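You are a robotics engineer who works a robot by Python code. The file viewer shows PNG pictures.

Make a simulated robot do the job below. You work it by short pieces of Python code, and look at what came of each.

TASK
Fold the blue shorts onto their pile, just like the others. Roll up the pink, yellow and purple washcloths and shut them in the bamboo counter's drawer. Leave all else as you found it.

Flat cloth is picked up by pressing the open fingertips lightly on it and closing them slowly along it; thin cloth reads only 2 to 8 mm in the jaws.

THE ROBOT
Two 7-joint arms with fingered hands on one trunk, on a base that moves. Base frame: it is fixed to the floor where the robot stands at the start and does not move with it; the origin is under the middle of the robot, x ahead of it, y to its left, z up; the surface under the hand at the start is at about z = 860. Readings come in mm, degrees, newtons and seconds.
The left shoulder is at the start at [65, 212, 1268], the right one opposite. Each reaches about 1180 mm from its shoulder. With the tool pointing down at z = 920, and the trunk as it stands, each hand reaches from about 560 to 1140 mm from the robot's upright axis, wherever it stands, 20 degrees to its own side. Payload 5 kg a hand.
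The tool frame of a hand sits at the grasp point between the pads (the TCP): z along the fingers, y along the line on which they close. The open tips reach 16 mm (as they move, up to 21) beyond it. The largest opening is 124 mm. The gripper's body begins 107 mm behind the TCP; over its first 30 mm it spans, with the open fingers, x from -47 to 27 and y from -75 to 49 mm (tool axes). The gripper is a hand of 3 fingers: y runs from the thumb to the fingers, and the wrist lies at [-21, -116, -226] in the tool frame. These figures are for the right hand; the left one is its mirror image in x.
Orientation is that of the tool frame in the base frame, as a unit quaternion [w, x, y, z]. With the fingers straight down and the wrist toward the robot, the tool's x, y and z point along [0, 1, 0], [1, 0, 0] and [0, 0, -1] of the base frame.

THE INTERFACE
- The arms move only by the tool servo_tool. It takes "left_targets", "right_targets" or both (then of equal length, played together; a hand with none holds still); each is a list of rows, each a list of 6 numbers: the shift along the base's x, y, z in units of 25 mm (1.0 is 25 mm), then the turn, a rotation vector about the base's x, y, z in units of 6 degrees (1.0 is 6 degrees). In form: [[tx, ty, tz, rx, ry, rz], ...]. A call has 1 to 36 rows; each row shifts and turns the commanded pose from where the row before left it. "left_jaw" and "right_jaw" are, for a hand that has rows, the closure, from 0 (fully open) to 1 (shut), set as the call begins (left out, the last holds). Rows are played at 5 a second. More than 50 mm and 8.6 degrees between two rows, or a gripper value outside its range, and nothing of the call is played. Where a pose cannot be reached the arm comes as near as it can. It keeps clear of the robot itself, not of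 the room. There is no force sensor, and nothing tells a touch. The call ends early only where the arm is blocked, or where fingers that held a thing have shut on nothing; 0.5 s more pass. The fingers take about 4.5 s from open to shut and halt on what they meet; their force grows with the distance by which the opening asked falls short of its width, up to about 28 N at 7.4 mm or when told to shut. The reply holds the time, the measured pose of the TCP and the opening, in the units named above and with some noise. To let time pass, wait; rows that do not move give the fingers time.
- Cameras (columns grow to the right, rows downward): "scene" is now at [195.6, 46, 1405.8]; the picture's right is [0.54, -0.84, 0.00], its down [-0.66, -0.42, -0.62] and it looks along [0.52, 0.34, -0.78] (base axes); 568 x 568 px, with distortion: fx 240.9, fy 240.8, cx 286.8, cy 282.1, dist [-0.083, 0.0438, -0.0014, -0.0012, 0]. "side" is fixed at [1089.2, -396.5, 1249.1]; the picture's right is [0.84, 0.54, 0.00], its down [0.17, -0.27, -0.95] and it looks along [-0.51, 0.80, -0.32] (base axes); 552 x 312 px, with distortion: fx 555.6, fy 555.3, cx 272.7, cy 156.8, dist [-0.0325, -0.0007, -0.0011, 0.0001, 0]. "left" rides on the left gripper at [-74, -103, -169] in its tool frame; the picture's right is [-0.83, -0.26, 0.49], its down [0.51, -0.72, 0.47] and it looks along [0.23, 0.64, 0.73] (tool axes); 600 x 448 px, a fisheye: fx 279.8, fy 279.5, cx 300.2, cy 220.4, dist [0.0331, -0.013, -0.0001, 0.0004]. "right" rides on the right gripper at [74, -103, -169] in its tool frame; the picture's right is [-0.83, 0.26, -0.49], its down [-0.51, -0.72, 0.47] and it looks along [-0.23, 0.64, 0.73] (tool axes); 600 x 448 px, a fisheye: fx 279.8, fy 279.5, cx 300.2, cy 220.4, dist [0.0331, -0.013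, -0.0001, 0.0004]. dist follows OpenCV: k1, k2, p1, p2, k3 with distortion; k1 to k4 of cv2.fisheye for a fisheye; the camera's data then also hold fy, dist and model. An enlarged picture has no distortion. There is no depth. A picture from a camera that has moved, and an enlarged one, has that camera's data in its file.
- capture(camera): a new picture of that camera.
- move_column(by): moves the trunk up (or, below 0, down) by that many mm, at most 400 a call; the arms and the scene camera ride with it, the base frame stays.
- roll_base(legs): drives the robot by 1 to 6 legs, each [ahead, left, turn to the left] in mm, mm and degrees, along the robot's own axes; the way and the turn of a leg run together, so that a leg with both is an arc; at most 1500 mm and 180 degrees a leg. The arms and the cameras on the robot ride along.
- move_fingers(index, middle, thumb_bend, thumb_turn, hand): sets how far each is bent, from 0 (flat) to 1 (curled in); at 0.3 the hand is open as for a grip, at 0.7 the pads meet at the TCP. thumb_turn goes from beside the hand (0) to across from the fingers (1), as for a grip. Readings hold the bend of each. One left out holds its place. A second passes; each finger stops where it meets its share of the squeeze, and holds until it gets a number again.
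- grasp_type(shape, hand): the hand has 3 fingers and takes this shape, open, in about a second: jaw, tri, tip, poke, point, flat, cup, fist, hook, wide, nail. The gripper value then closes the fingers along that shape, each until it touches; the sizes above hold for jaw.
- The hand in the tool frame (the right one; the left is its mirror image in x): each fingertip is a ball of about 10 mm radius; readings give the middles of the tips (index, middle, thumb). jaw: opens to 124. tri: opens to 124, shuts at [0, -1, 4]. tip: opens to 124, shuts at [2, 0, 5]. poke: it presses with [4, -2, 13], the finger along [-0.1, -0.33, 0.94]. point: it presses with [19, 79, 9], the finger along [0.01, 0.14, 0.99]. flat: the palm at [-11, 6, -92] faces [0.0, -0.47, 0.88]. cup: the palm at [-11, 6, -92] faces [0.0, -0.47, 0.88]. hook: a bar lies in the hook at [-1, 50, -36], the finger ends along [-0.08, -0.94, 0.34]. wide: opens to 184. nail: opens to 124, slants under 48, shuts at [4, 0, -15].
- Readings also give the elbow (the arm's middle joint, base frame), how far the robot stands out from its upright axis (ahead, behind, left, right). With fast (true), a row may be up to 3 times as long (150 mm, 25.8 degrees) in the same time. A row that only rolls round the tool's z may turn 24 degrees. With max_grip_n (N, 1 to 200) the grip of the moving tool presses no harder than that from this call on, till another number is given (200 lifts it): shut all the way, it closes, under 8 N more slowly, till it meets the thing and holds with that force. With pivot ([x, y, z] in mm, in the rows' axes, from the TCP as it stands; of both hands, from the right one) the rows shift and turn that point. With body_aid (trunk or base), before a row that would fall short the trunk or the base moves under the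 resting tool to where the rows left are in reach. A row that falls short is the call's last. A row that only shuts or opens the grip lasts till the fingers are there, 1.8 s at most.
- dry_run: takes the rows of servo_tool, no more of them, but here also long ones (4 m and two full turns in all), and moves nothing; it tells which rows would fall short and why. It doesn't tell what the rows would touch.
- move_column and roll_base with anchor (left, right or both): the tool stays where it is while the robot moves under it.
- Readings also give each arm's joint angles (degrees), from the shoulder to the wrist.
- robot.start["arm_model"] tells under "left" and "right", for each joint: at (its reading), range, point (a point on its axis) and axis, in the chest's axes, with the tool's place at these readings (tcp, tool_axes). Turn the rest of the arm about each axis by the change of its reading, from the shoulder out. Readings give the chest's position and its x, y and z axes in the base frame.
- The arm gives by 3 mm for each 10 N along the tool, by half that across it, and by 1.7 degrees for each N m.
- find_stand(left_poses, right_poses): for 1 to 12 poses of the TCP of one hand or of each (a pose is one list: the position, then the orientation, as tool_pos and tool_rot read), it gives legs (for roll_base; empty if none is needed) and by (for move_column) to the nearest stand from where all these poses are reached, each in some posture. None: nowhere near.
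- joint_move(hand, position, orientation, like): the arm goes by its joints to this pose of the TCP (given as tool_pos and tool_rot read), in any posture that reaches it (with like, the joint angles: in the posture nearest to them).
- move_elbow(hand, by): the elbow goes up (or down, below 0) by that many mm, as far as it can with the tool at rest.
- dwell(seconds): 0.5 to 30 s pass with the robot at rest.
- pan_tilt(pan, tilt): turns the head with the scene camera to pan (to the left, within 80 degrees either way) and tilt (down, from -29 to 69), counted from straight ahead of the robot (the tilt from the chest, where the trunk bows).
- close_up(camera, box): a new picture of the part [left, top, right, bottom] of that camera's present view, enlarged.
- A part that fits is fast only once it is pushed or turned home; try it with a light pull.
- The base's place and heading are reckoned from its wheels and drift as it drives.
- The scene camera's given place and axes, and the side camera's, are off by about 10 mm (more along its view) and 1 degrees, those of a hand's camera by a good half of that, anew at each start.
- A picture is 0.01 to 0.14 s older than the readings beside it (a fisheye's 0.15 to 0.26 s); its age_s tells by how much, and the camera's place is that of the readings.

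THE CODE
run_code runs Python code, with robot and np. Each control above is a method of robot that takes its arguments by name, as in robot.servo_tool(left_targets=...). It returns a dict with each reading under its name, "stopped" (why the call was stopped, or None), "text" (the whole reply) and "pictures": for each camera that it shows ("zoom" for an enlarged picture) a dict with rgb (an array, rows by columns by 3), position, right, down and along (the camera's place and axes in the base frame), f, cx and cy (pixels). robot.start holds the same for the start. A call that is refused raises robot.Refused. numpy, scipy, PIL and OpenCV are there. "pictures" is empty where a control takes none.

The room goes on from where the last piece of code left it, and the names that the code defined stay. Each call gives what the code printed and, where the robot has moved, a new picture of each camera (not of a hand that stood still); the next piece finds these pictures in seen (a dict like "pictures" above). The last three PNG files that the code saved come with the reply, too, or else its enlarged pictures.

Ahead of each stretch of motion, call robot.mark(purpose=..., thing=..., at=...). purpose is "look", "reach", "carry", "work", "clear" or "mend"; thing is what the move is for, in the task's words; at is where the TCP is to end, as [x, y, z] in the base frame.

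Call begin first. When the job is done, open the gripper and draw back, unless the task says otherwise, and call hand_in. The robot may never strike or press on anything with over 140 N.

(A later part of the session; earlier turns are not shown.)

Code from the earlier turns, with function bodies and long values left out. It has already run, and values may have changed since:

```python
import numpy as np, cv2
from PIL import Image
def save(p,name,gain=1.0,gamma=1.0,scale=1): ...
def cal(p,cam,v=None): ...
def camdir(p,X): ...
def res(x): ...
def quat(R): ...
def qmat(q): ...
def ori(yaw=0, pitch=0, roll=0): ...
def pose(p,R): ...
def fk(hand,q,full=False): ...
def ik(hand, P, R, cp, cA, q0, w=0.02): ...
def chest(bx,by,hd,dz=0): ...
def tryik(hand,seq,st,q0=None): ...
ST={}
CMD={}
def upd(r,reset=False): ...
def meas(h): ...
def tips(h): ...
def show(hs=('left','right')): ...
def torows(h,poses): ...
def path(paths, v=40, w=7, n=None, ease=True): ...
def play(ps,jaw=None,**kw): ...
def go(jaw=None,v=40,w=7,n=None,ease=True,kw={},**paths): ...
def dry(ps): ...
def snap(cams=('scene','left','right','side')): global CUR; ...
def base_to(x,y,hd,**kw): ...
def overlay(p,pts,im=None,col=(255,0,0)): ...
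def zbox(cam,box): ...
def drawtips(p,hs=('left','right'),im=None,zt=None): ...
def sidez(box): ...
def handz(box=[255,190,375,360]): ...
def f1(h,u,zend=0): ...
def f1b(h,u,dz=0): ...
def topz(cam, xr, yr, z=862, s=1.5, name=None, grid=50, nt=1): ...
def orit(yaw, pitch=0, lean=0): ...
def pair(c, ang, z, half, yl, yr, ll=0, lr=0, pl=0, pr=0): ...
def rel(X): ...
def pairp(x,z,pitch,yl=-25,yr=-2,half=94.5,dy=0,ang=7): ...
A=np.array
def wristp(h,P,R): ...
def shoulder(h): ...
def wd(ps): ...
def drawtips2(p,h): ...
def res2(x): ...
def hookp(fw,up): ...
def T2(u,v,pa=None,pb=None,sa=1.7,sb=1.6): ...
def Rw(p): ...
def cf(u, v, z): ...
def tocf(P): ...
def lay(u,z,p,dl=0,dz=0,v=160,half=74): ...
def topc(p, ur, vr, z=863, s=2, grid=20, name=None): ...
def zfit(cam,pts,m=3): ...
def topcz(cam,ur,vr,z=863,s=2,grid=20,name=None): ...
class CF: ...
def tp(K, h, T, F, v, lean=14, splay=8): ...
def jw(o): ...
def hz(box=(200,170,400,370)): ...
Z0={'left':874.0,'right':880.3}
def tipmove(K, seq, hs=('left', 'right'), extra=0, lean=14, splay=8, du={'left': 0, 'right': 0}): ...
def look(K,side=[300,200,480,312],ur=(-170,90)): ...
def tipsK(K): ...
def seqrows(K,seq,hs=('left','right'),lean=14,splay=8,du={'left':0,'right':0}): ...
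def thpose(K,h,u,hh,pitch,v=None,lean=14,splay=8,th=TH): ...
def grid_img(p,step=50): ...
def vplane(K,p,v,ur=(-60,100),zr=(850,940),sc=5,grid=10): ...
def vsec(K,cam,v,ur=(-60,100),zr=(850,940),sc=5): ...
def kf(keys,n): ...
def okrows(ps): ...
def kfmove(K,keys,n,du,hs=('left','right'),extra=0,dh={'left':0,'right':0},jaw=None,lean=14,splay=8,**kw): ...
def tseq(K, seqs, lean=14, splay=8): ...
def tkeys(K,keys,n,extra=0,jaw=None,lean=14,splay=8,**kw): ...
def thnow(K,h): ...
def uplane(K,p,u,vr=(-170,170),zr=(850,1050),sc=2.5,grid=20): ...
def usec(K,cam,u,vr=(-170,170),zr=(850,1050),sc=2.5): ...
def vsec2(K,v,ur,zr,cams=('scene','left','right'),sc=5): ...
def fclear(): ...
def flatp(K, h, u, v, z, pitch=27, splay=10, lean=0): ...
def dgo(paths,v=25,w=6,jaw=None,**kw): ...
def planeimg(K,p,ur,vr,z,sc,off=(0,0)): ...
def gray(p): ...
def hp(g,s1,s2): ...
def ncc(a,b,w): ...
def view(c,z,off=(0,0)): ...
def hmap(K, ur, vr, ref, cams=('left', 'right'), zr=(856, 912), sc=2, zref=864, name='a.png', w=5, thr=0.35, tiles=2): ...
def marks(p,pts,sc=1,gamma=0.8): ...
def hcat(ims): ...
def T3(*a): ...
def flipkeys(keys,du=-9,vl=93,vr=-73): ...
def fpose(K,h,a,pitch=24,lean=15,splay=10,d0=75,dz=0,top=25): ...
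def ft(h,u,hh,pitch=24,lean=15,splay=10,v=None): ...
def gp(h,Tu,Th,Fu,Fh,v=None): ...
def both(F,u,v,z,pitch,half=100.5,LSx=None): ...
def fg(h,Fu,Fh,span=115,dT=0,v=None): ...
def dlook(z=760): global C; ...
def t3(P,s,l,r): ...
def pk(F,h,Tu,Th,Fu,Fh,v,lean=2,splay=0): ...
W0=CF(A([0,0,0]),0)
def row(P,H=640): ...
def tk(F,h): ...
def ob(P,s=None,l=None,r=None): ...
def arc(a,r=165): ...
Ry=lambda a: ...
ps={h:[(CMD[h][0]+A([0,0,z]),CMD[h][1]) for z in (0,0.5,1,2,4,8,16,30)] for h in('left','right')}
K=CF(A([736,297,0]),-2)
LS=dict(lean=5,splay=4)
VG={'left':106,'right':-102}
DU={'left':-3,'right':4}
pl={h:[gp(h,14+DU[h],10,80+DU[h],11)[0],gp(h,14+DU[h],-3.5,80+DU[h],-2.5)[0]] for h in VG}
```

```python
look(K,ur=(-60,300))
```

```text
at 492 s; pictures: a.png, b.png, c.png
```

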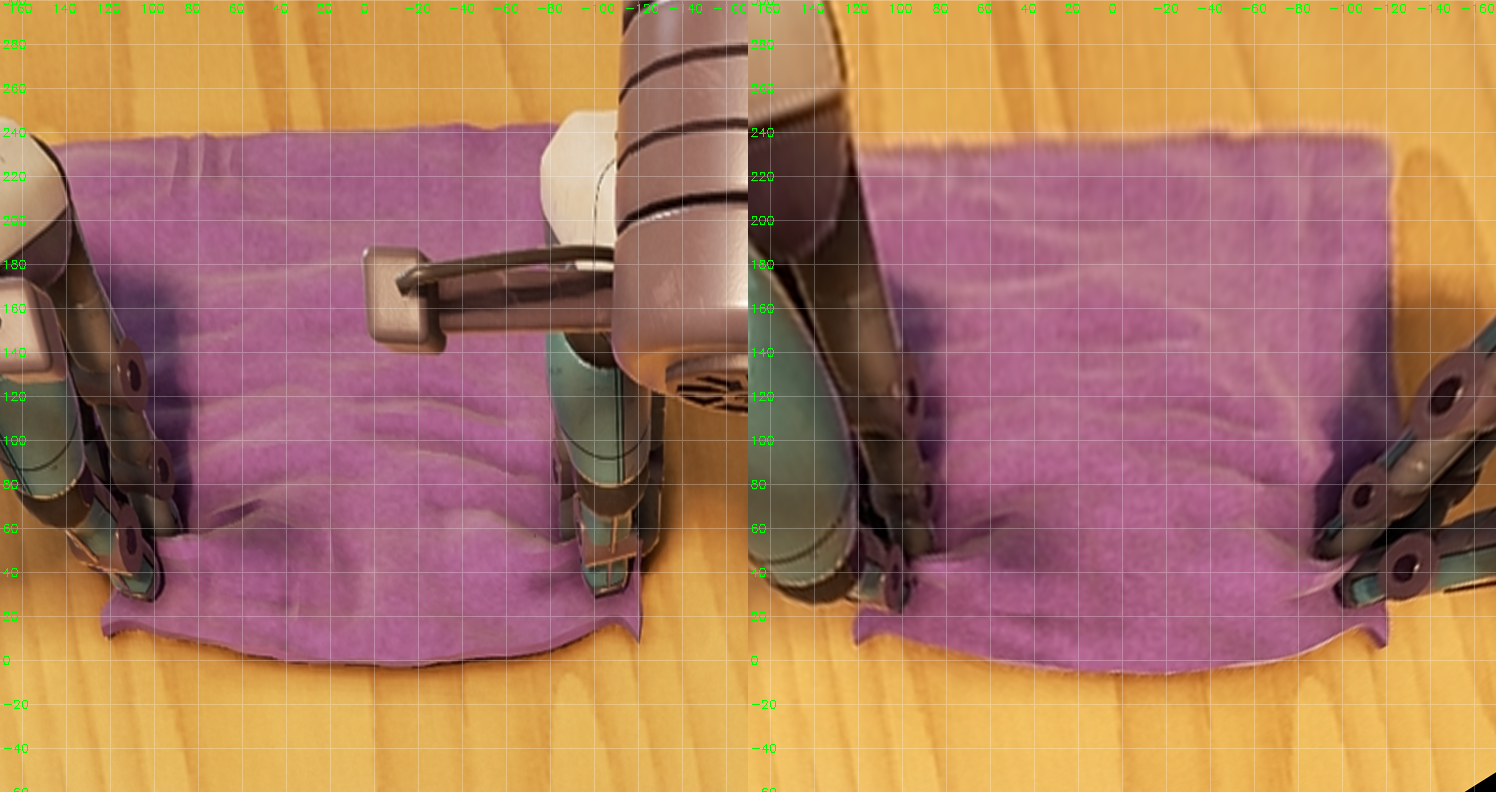

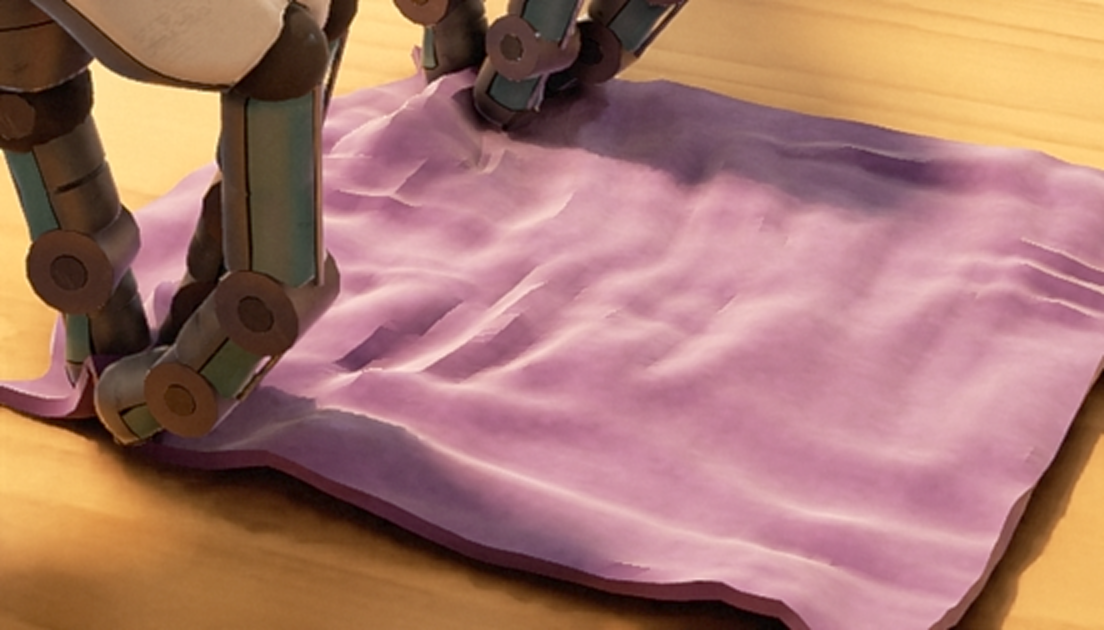

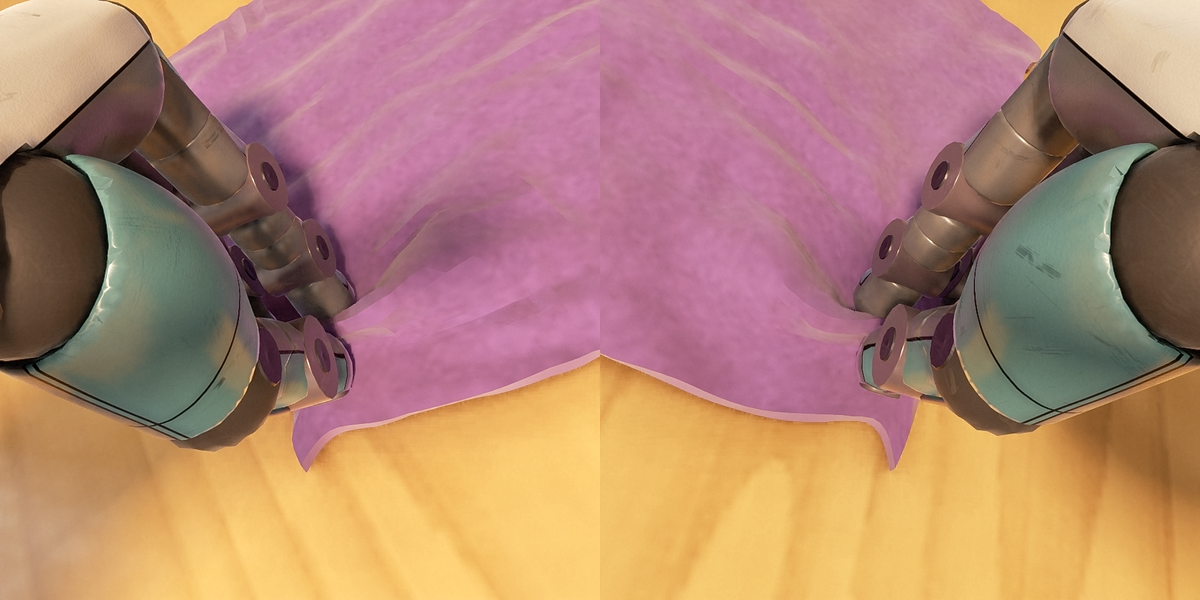

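```python
for h in('left','right'): print(h,K.inv(CMD[h][0]),np.round(K.R(h,0,**LS)-CMD[h][1],3).max())
def kp(u,hh,p,vl,vr,du=0):
    return {'left':(K.p(u,vl,Z0['left']+hh),K.R('left',p,**LS)),'right':(K.p(u+du,vr,Z0['right']+hh),K.R('right',p,**LS))}
def kpath(keys,du=0):
    o={'left':[],'right':[]}
    for k in keys:
        q=kp(*k,du=du)
        for h in o: o[h].append(q[h])
    return o
robot.mark(purpose='work',thing='purple washcloth',at=[float(x) for x in K.p(45,0,Z0['left']+70)])
vl=K.inv(CMD['left'][0])[1]; vr=K.inv(CMD['right'][0])[1]
r=dgo(kpath([(46,25,0,vl,vr),(48,70,0,vl,vr)],du=3),v=18)
tipsK(K); print(ST['left_fingertips'],ST['right_fingertips'])
look(K,side=[260,150,480,312],ur=(-60,300))
```

```text
left [ 44.4 106.3 875.2] 0.001
right [  48.9 -102.3  881.5] 0.001
left err [-0.48  0.64 -1.3 ] open 0.0 tips [[54.9, 93.8, 64.5], [53.5, 121.2, 64.2], [36.5, 104.9, 64.0]]
right err [ 2.9  -3.58  0.3 ] open 0.0 tips [[60.3, -93.1, 65.5], [58.8, -120.1, 65.6], [42.9, -104.2, 65.7]]
[[-12.1, 8.3, 5.4], [15.0, 5.0, 3.2], [-2.3, -10.8, 4.9]] [[11.8, 7.1, 5.8], [-15.0, 3.8, 3.5], [1.9, -11.0, 4.8]]
at 494 s; pictures: scene, right, left, side, a.png, b.png, c.png
```

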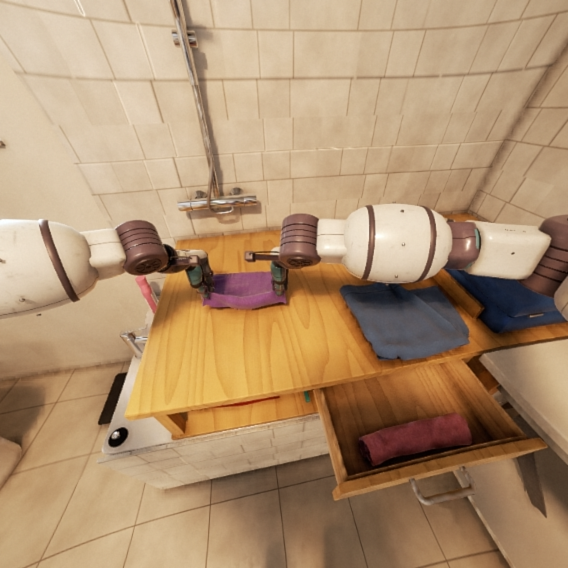

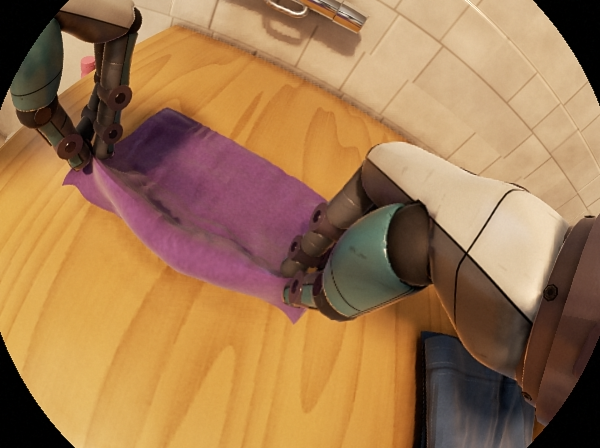

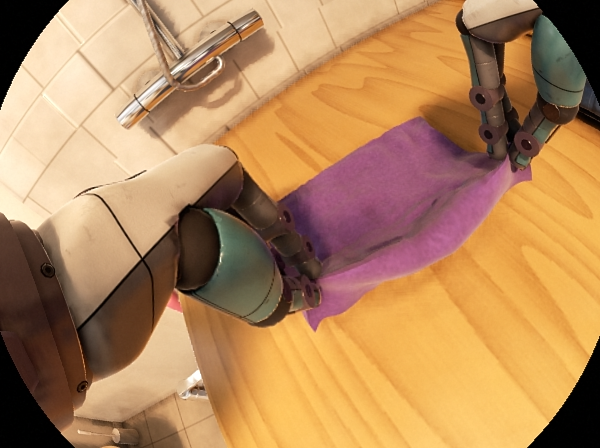

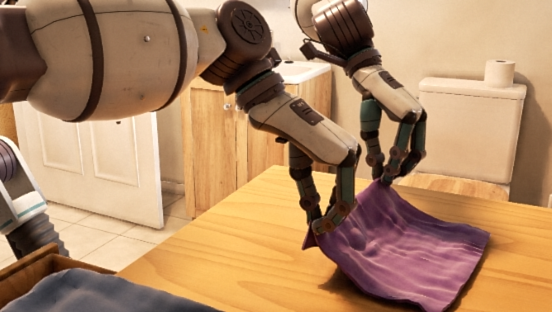

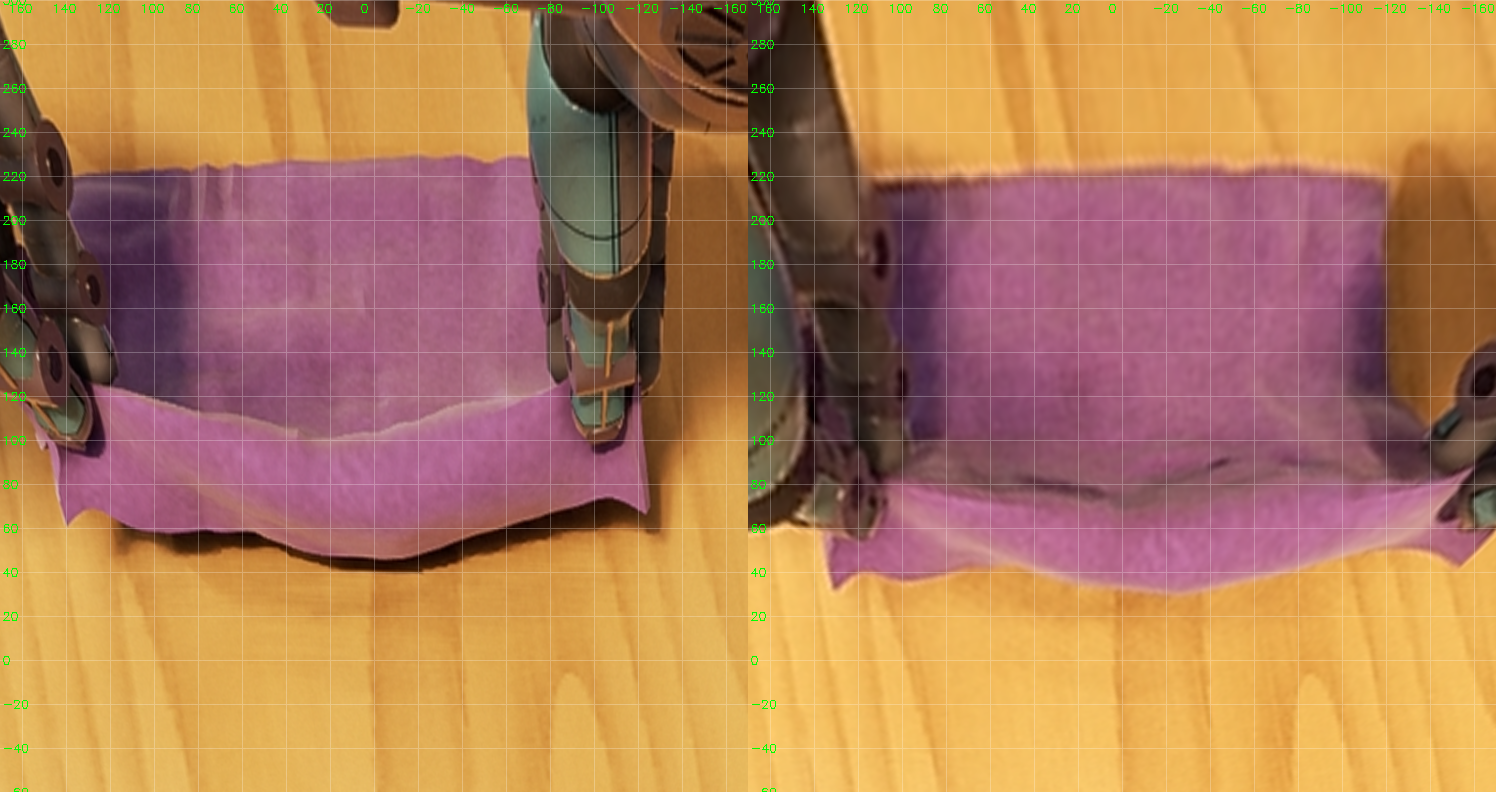

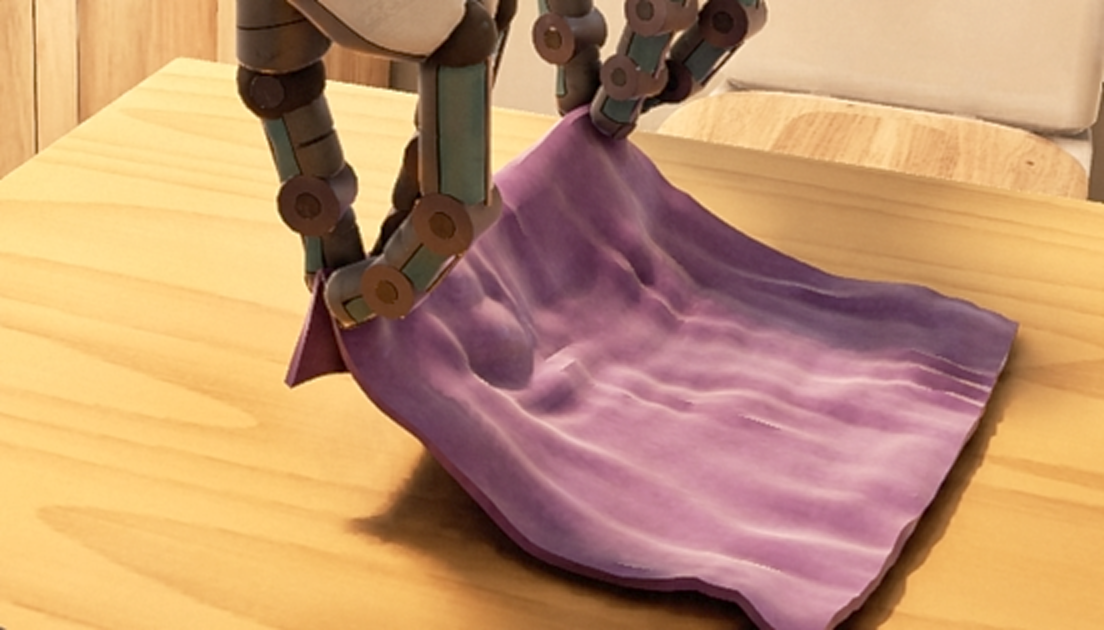

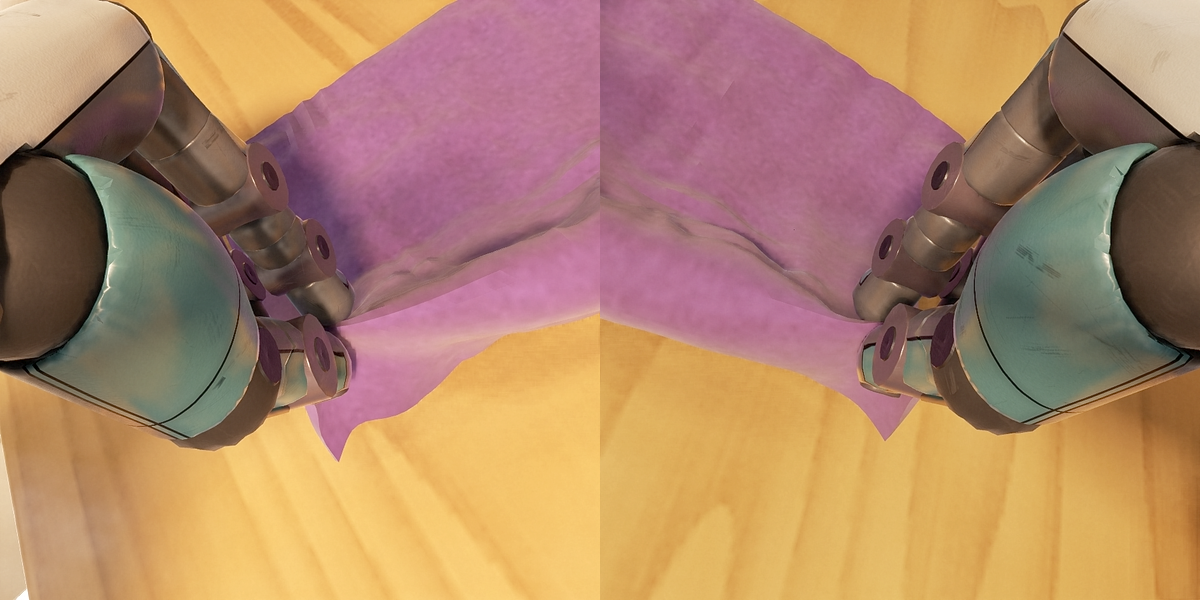

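```python
robot.mark(purpose='work',thing='purple washcloth',at=[float(x) for x in K.p(20,0,Z0['left']+215)])
r=dgo(kpath([(44,140,0,vl+1.5,vr-1.5),(20,215,0,vl+2.5,vr-2.5)],du=0),v=28)
tipsK(K); print(ST['left_fingertips'],ST['right_fingertips']); fclear()
C=snap()
pts=[K.p(u,v,z) for u in(-30,90) for v in(-150,150) for z in(855,1110)]
P={c:zfit(c,pts) for c in('scene','side')}
Image.fromarray(row(P,700)).save('a.png')
```

```text
left err [-0.48  0.36 -1.6 ] open 0.0 tips [[26.9, 96.1, 209.1], [25.5, 123.4, 208.8], [8.5, 107.2, 208.7]]
right err [ 2.97 -3.97  0.2 ] open 0.0 tips [[29.4, -96.0, 210.4], [27.9, -123.0, 210.4], [12.0, -107.1, 210.6]]
[[-12.1, 8.3, 5.4], [15.0, 5.0, 3.2], [-2.3, -10.8, 4.9]] [[11.8, 7.1, 5.8], [-15.0, 3.8, 3.5], [1.9, -11.0, 4.8]]
left elbow [ 362.  797. 1320.] bulge [ 545.  580. 1314.] low 1229 wrist [ 648.  459. 1311.] q [125.3, 52.8, -97.4, 114.9, 69.1, -61.5, 57.5]
right elbow [ 549. -287. 1271.] bulge [ 608.  -11. 1302.] low 1217 wrist [ 641.  144. 1319.] q [114.9, 45.6, -83.2, 120.7, 57.8, -85.4, 82.1]
at 497 s; pictures: scene, right, left, side, a.png
```

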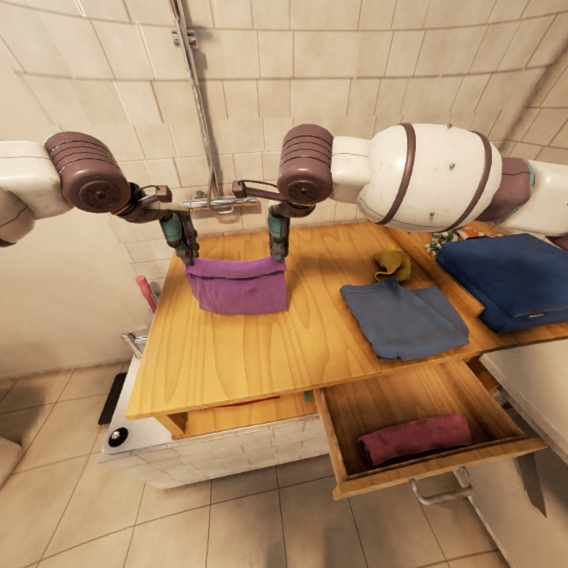

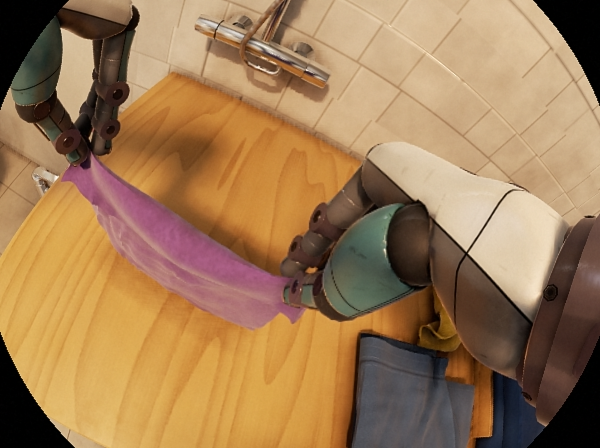

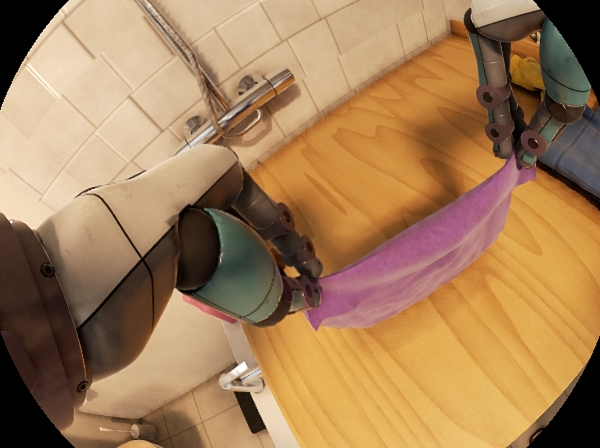

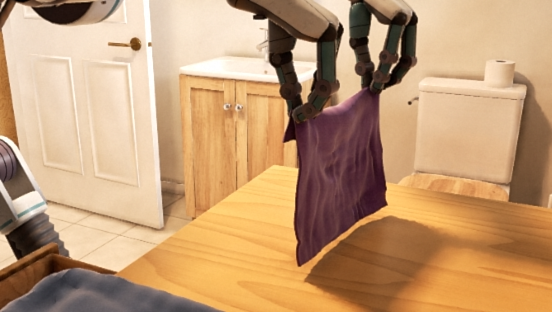

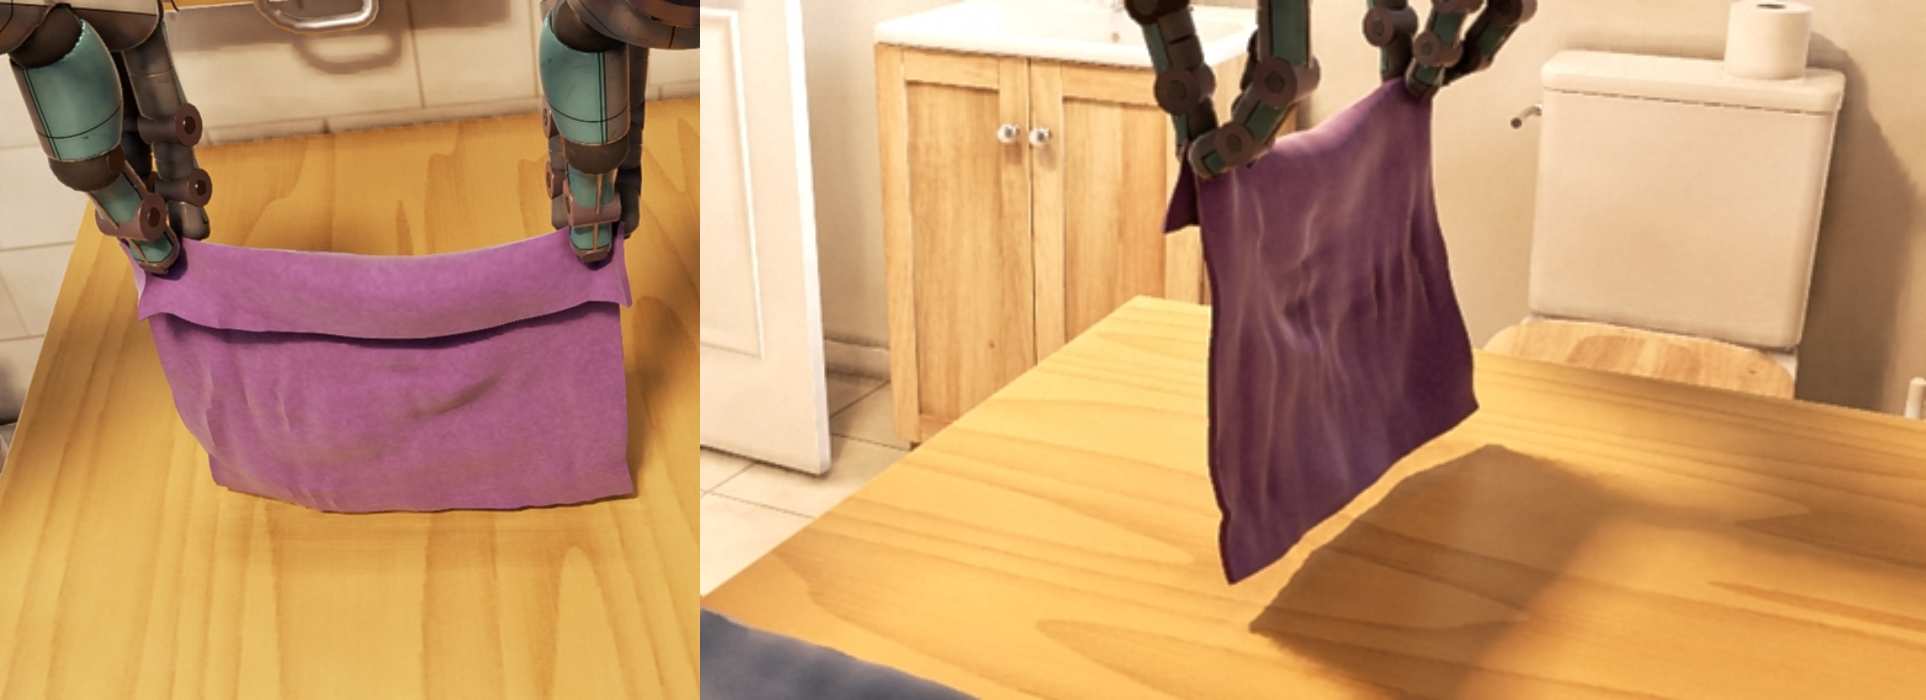

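```python
vl2,vr2=vl+2.5,vr-2.5
keys=[(38,196,0),(70,165,3),(115,122,9),(160,85,17),(192,58,27)]
robot.mark(purpose='work',thing='purple washcloth',at=[float(x) for x in K.p(192,0,Z0['left']+58)])
r=dgo(kpath([(u,h,p,vl2,vr2) for u,h,p in keys],du=-2),v=24)
tipsK(K); fclear()
look(K,side=[330,150,552,312],ur=(-20,300))
```

```text
left err [-1.08 -0.23 -1.  ] open 0.0 tips [[201.0, 95.5, 55.3], [198.4, 122.8, 55.6], [182.7, 107.7, 48.9]]
right err [ 2.17 -3.83  1.1 ] open 0.0 tips [[200.0, -95.8, 57.6], [198.8, -122.9, 57.1], [185.7, -108.0, 50.4]]
left elbow [ 414.  750. 1175.] bulge [ 617.  562. 1114.] low 1026 wrist [ 731.  456. 1079.] q [100.8, 43.9, -93.4, 97.0, 15.8, -38.3, 78.4]
right elbow [ 552. -262. 1164.] bulge [ 660.   -4. 1115.] low 1030 wrist [ 720.  141. 1087.] q [99.5, 41.7, -92.3, 104.8, 10.1, -65.3, 90.7]
at 500 s; pictures: scene, right, left, side, a.png, b.png, c.png
```

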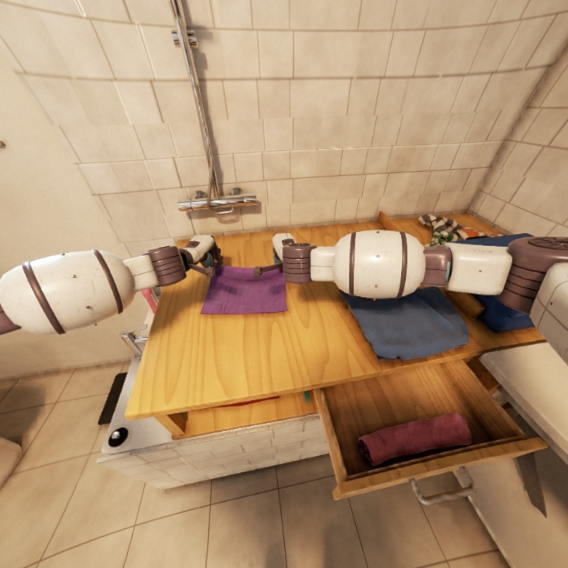

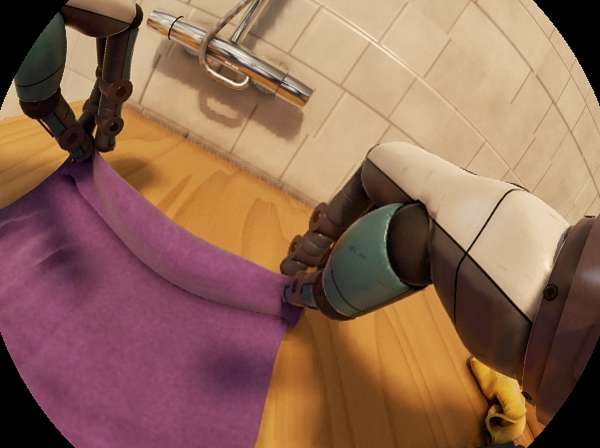

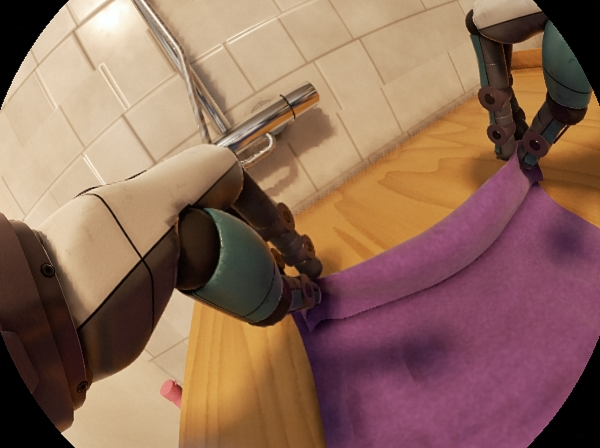

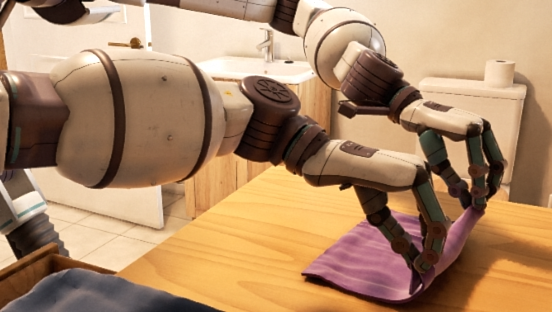

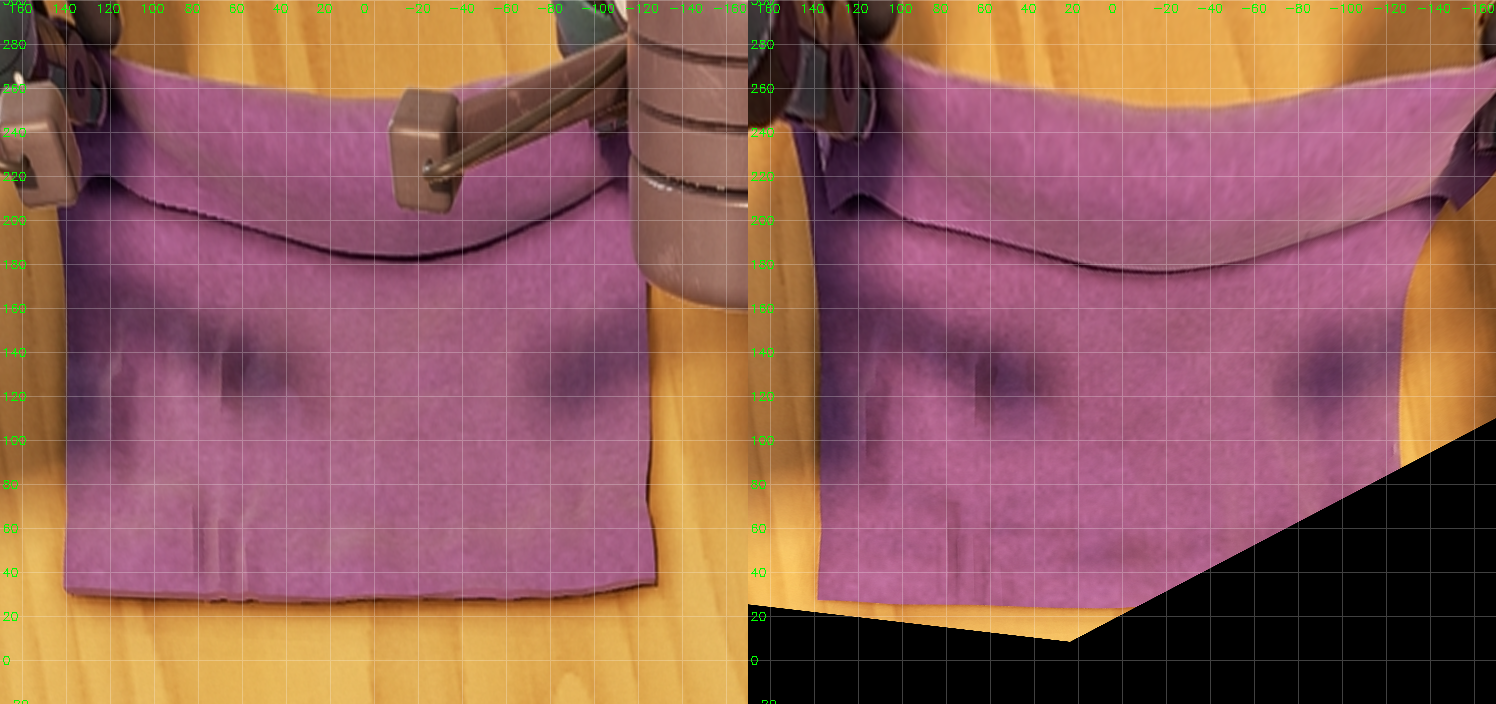

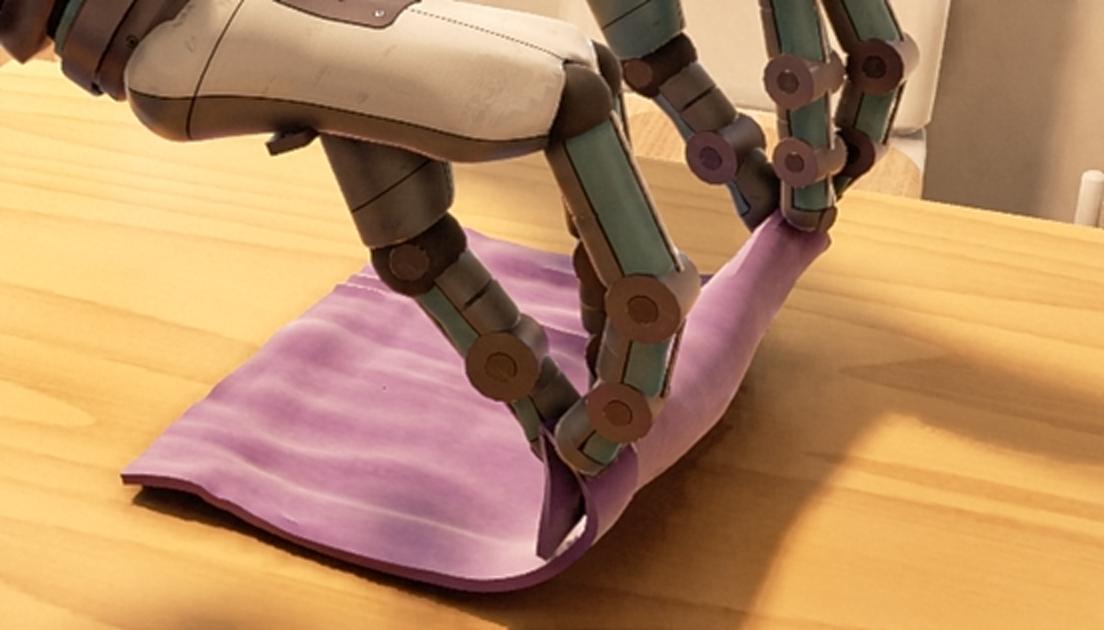

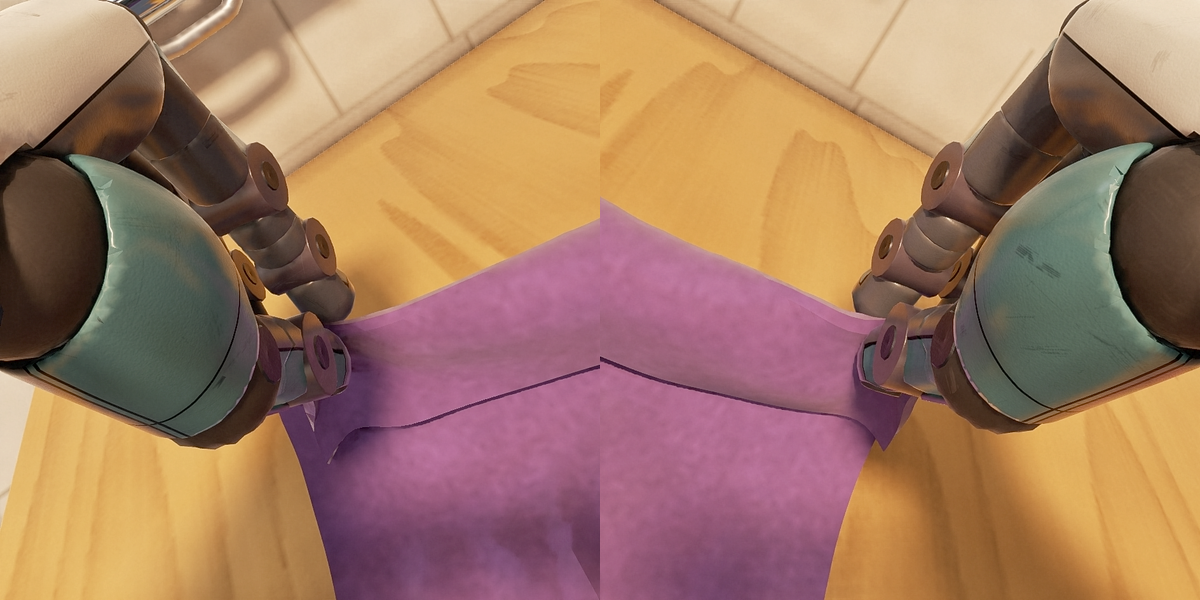

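```python
keys=[(170,57,33),(148,46,42),(130,28,47),(119,14,49)]
robot.mark(purpose='work',thing='purple washcloth',at=[float(x) for x in K.p(119,0,Z0['left']+14)])
r=dgo(kpath([(u,h,p,vl2,vr2) for u,h,p in keys],du=-2),v=14)
tipsK(K); fclear()
look(K,side=[330,180,510,312],ur=(-20,240))
```

```text
left err [-0.52  0.02 -0.6 ] open 0.0 tips [[129.2, 98.7, 17.2], [126.5, 124.3, 15.0], [115.1, 108.0, 3.2]]
right err [ 2.43 -3.48  0.6 ] open 0.0 tips [[127.2, -95.5, 16.1], [126.3, -122.5, 15.1], [116.6, -107.6, 4.1]]
left elbow [ 323.  770. 1060.] bulge [511. 571. 989.] low 899 wrist [618. 459. 949.] q [76.4, 49.0, -80.8, 105.7, -37.0, -42.5, 103.9]
right elbow [ 523. -268. 1094.] bulge [ 577.   -3. 1006.] low 913 wrist [608. 145. 957.] q [88.4, 42.0, -98.5, 111.7, -27.8, -77.5, 105.3]
at 503 s; pictures: scene, right, left, side, a.png, b.png, c.png
```

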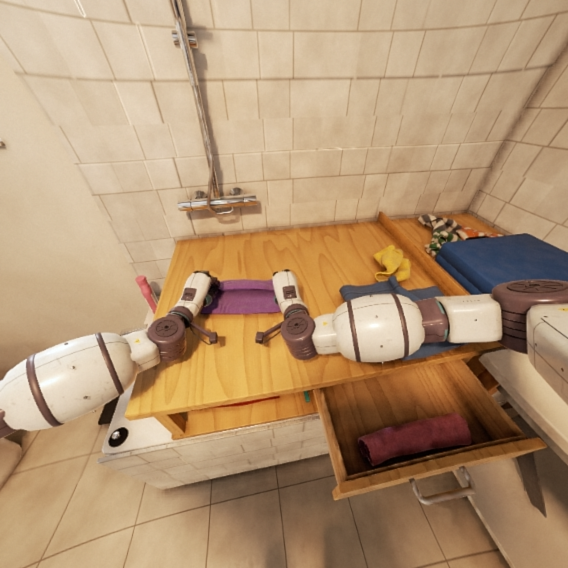

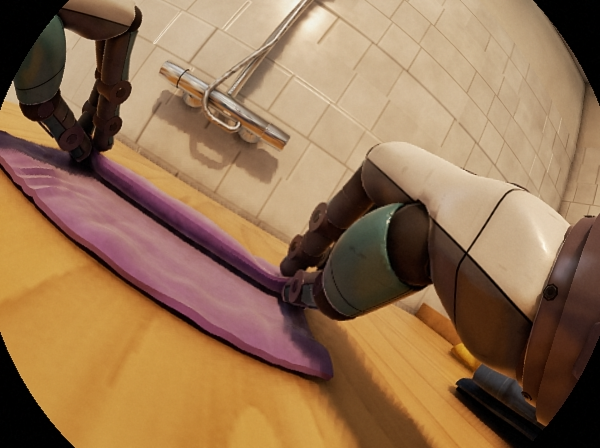

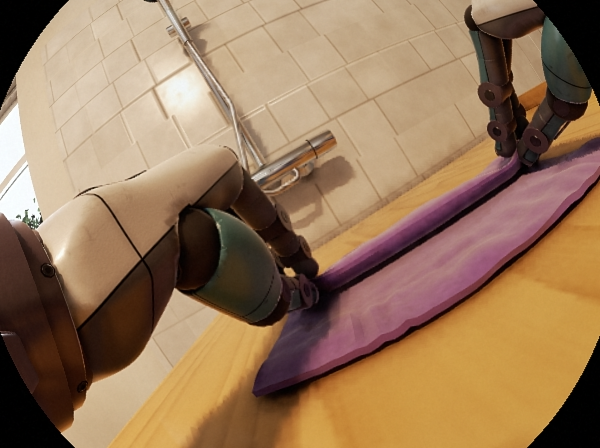

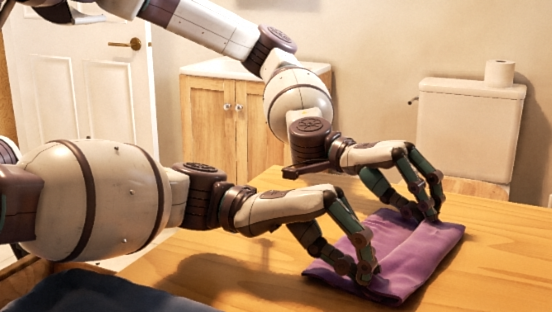

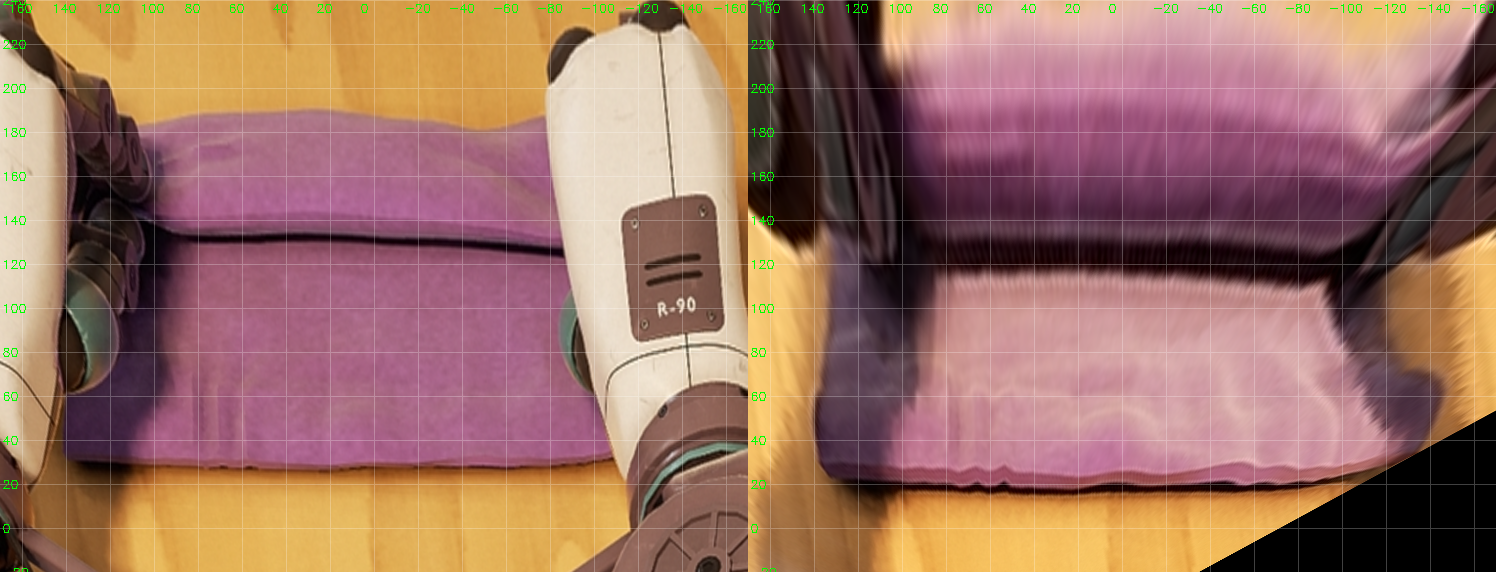

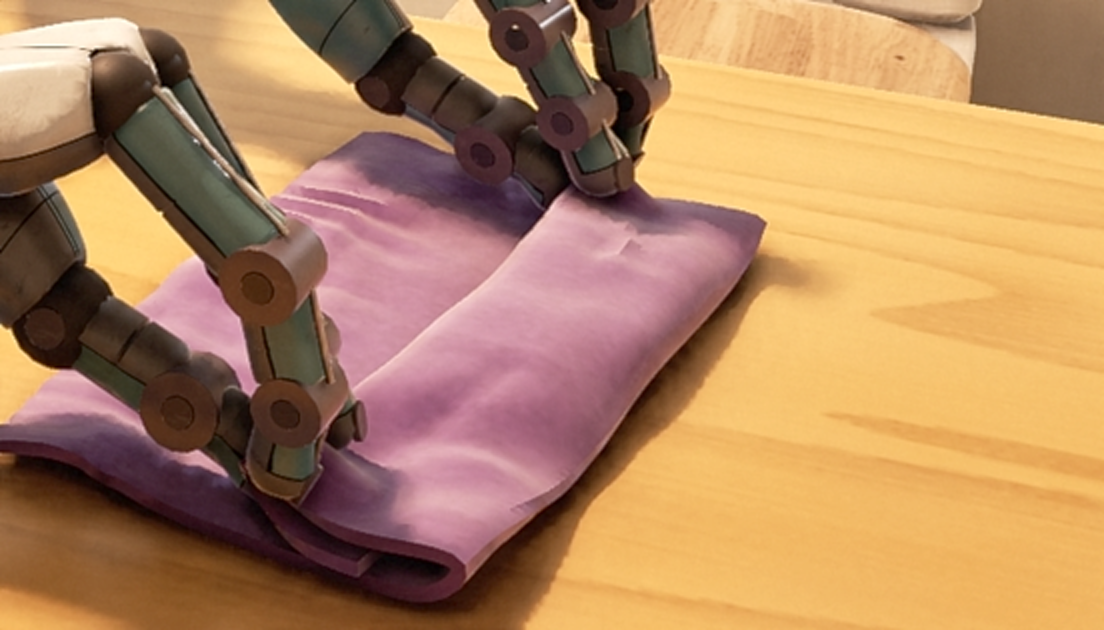

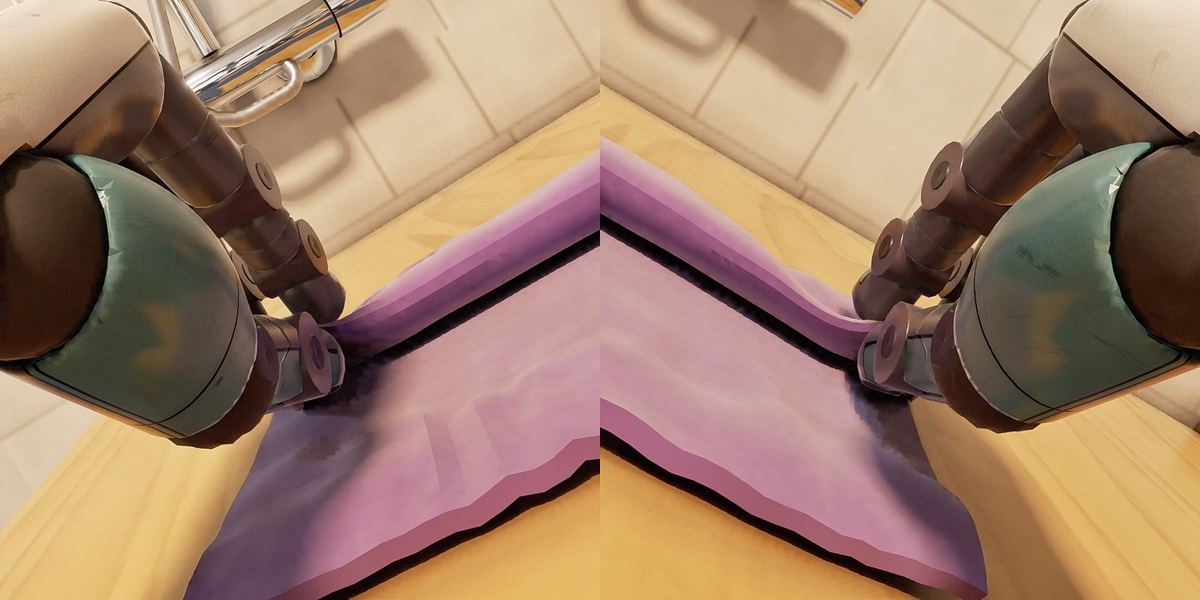

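```python
VG={'left':vl2,'right':vr2}
H2=('left','right')
robot.mark(purpose='clear',thing='purple washcloth',at=[float(x) for x in K.p(114,0,Z0['left']+18)])
r=dgo({h:[gp(h,109,2,131,22)[0],gp(h,102,5,131,20)[0],gp(h,97,14,131,17)[0]] for h in H2},v=8,w=6,jaw={h:jw(12) for h in H2})
tipsK(K)
VG={'left':88,'right':-80}
robot.mark(purpose='reach',thing='purple washcloth',at=[float(x) for x in K.p(132,0,Z0['left']+40)])
ps={h:[gp(h,100,34,138,36,v=(vl2 if h=='left' else vr2))[0],fg(h,182,46),fg(h,190,36)] for h in H2}
r=play(path(ps,n=14),jaw={h:jw(94) for h in H2})
tipsK(K); fclear()
look(K,side=[330,180,510,312],ur=(-20,240))
```

```text
left err [-0.37  0.12 -1.51] open 12.9 tips [[129.4, 100.2, 15.4], [130.9, 122.5, 13.7], [96.9, 110.0, 13.0]]
right err [ 2.21 -3.54  0.79] open 12.5 tips [[130.7, -97.6, 18.3], [131.2, -122.9, 15.5], [96.7, -109.9, 15.3]]
left err [ 0.2   0.26 -0.99] open 93.9 tips [[189.3, 75.8, 34.1], [189.9, 100.6, 32.7], [75.2, 92.8, 35.2]]
right err [ 3.38 -3.56  0.31] open 94.2 tips [[189.3, -69.9, 36.2], [190.8, -95.6, 34.3], [75.8, -87.4, 36.4]]
left elbow [ 445.  730. 1233.] bulge [ 647.  541. 1171.] low 1083 wrist [ 761.  435. 1136.] q [110.6, 40.2, -100.1, 94.6, 58.4, -48.8, 56.4]
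right elbow [ 571. -237. 1186.] bulge [ 687.   21. 1159.] low 1074 wrist [ 752.  166. 1144.] q [102.9, 38.5, -89.2, 101.0, 44.9, -69.7, 77.7]
at 508 s; pictures: scene, right, left, side, a.png, b.png, c.png
```

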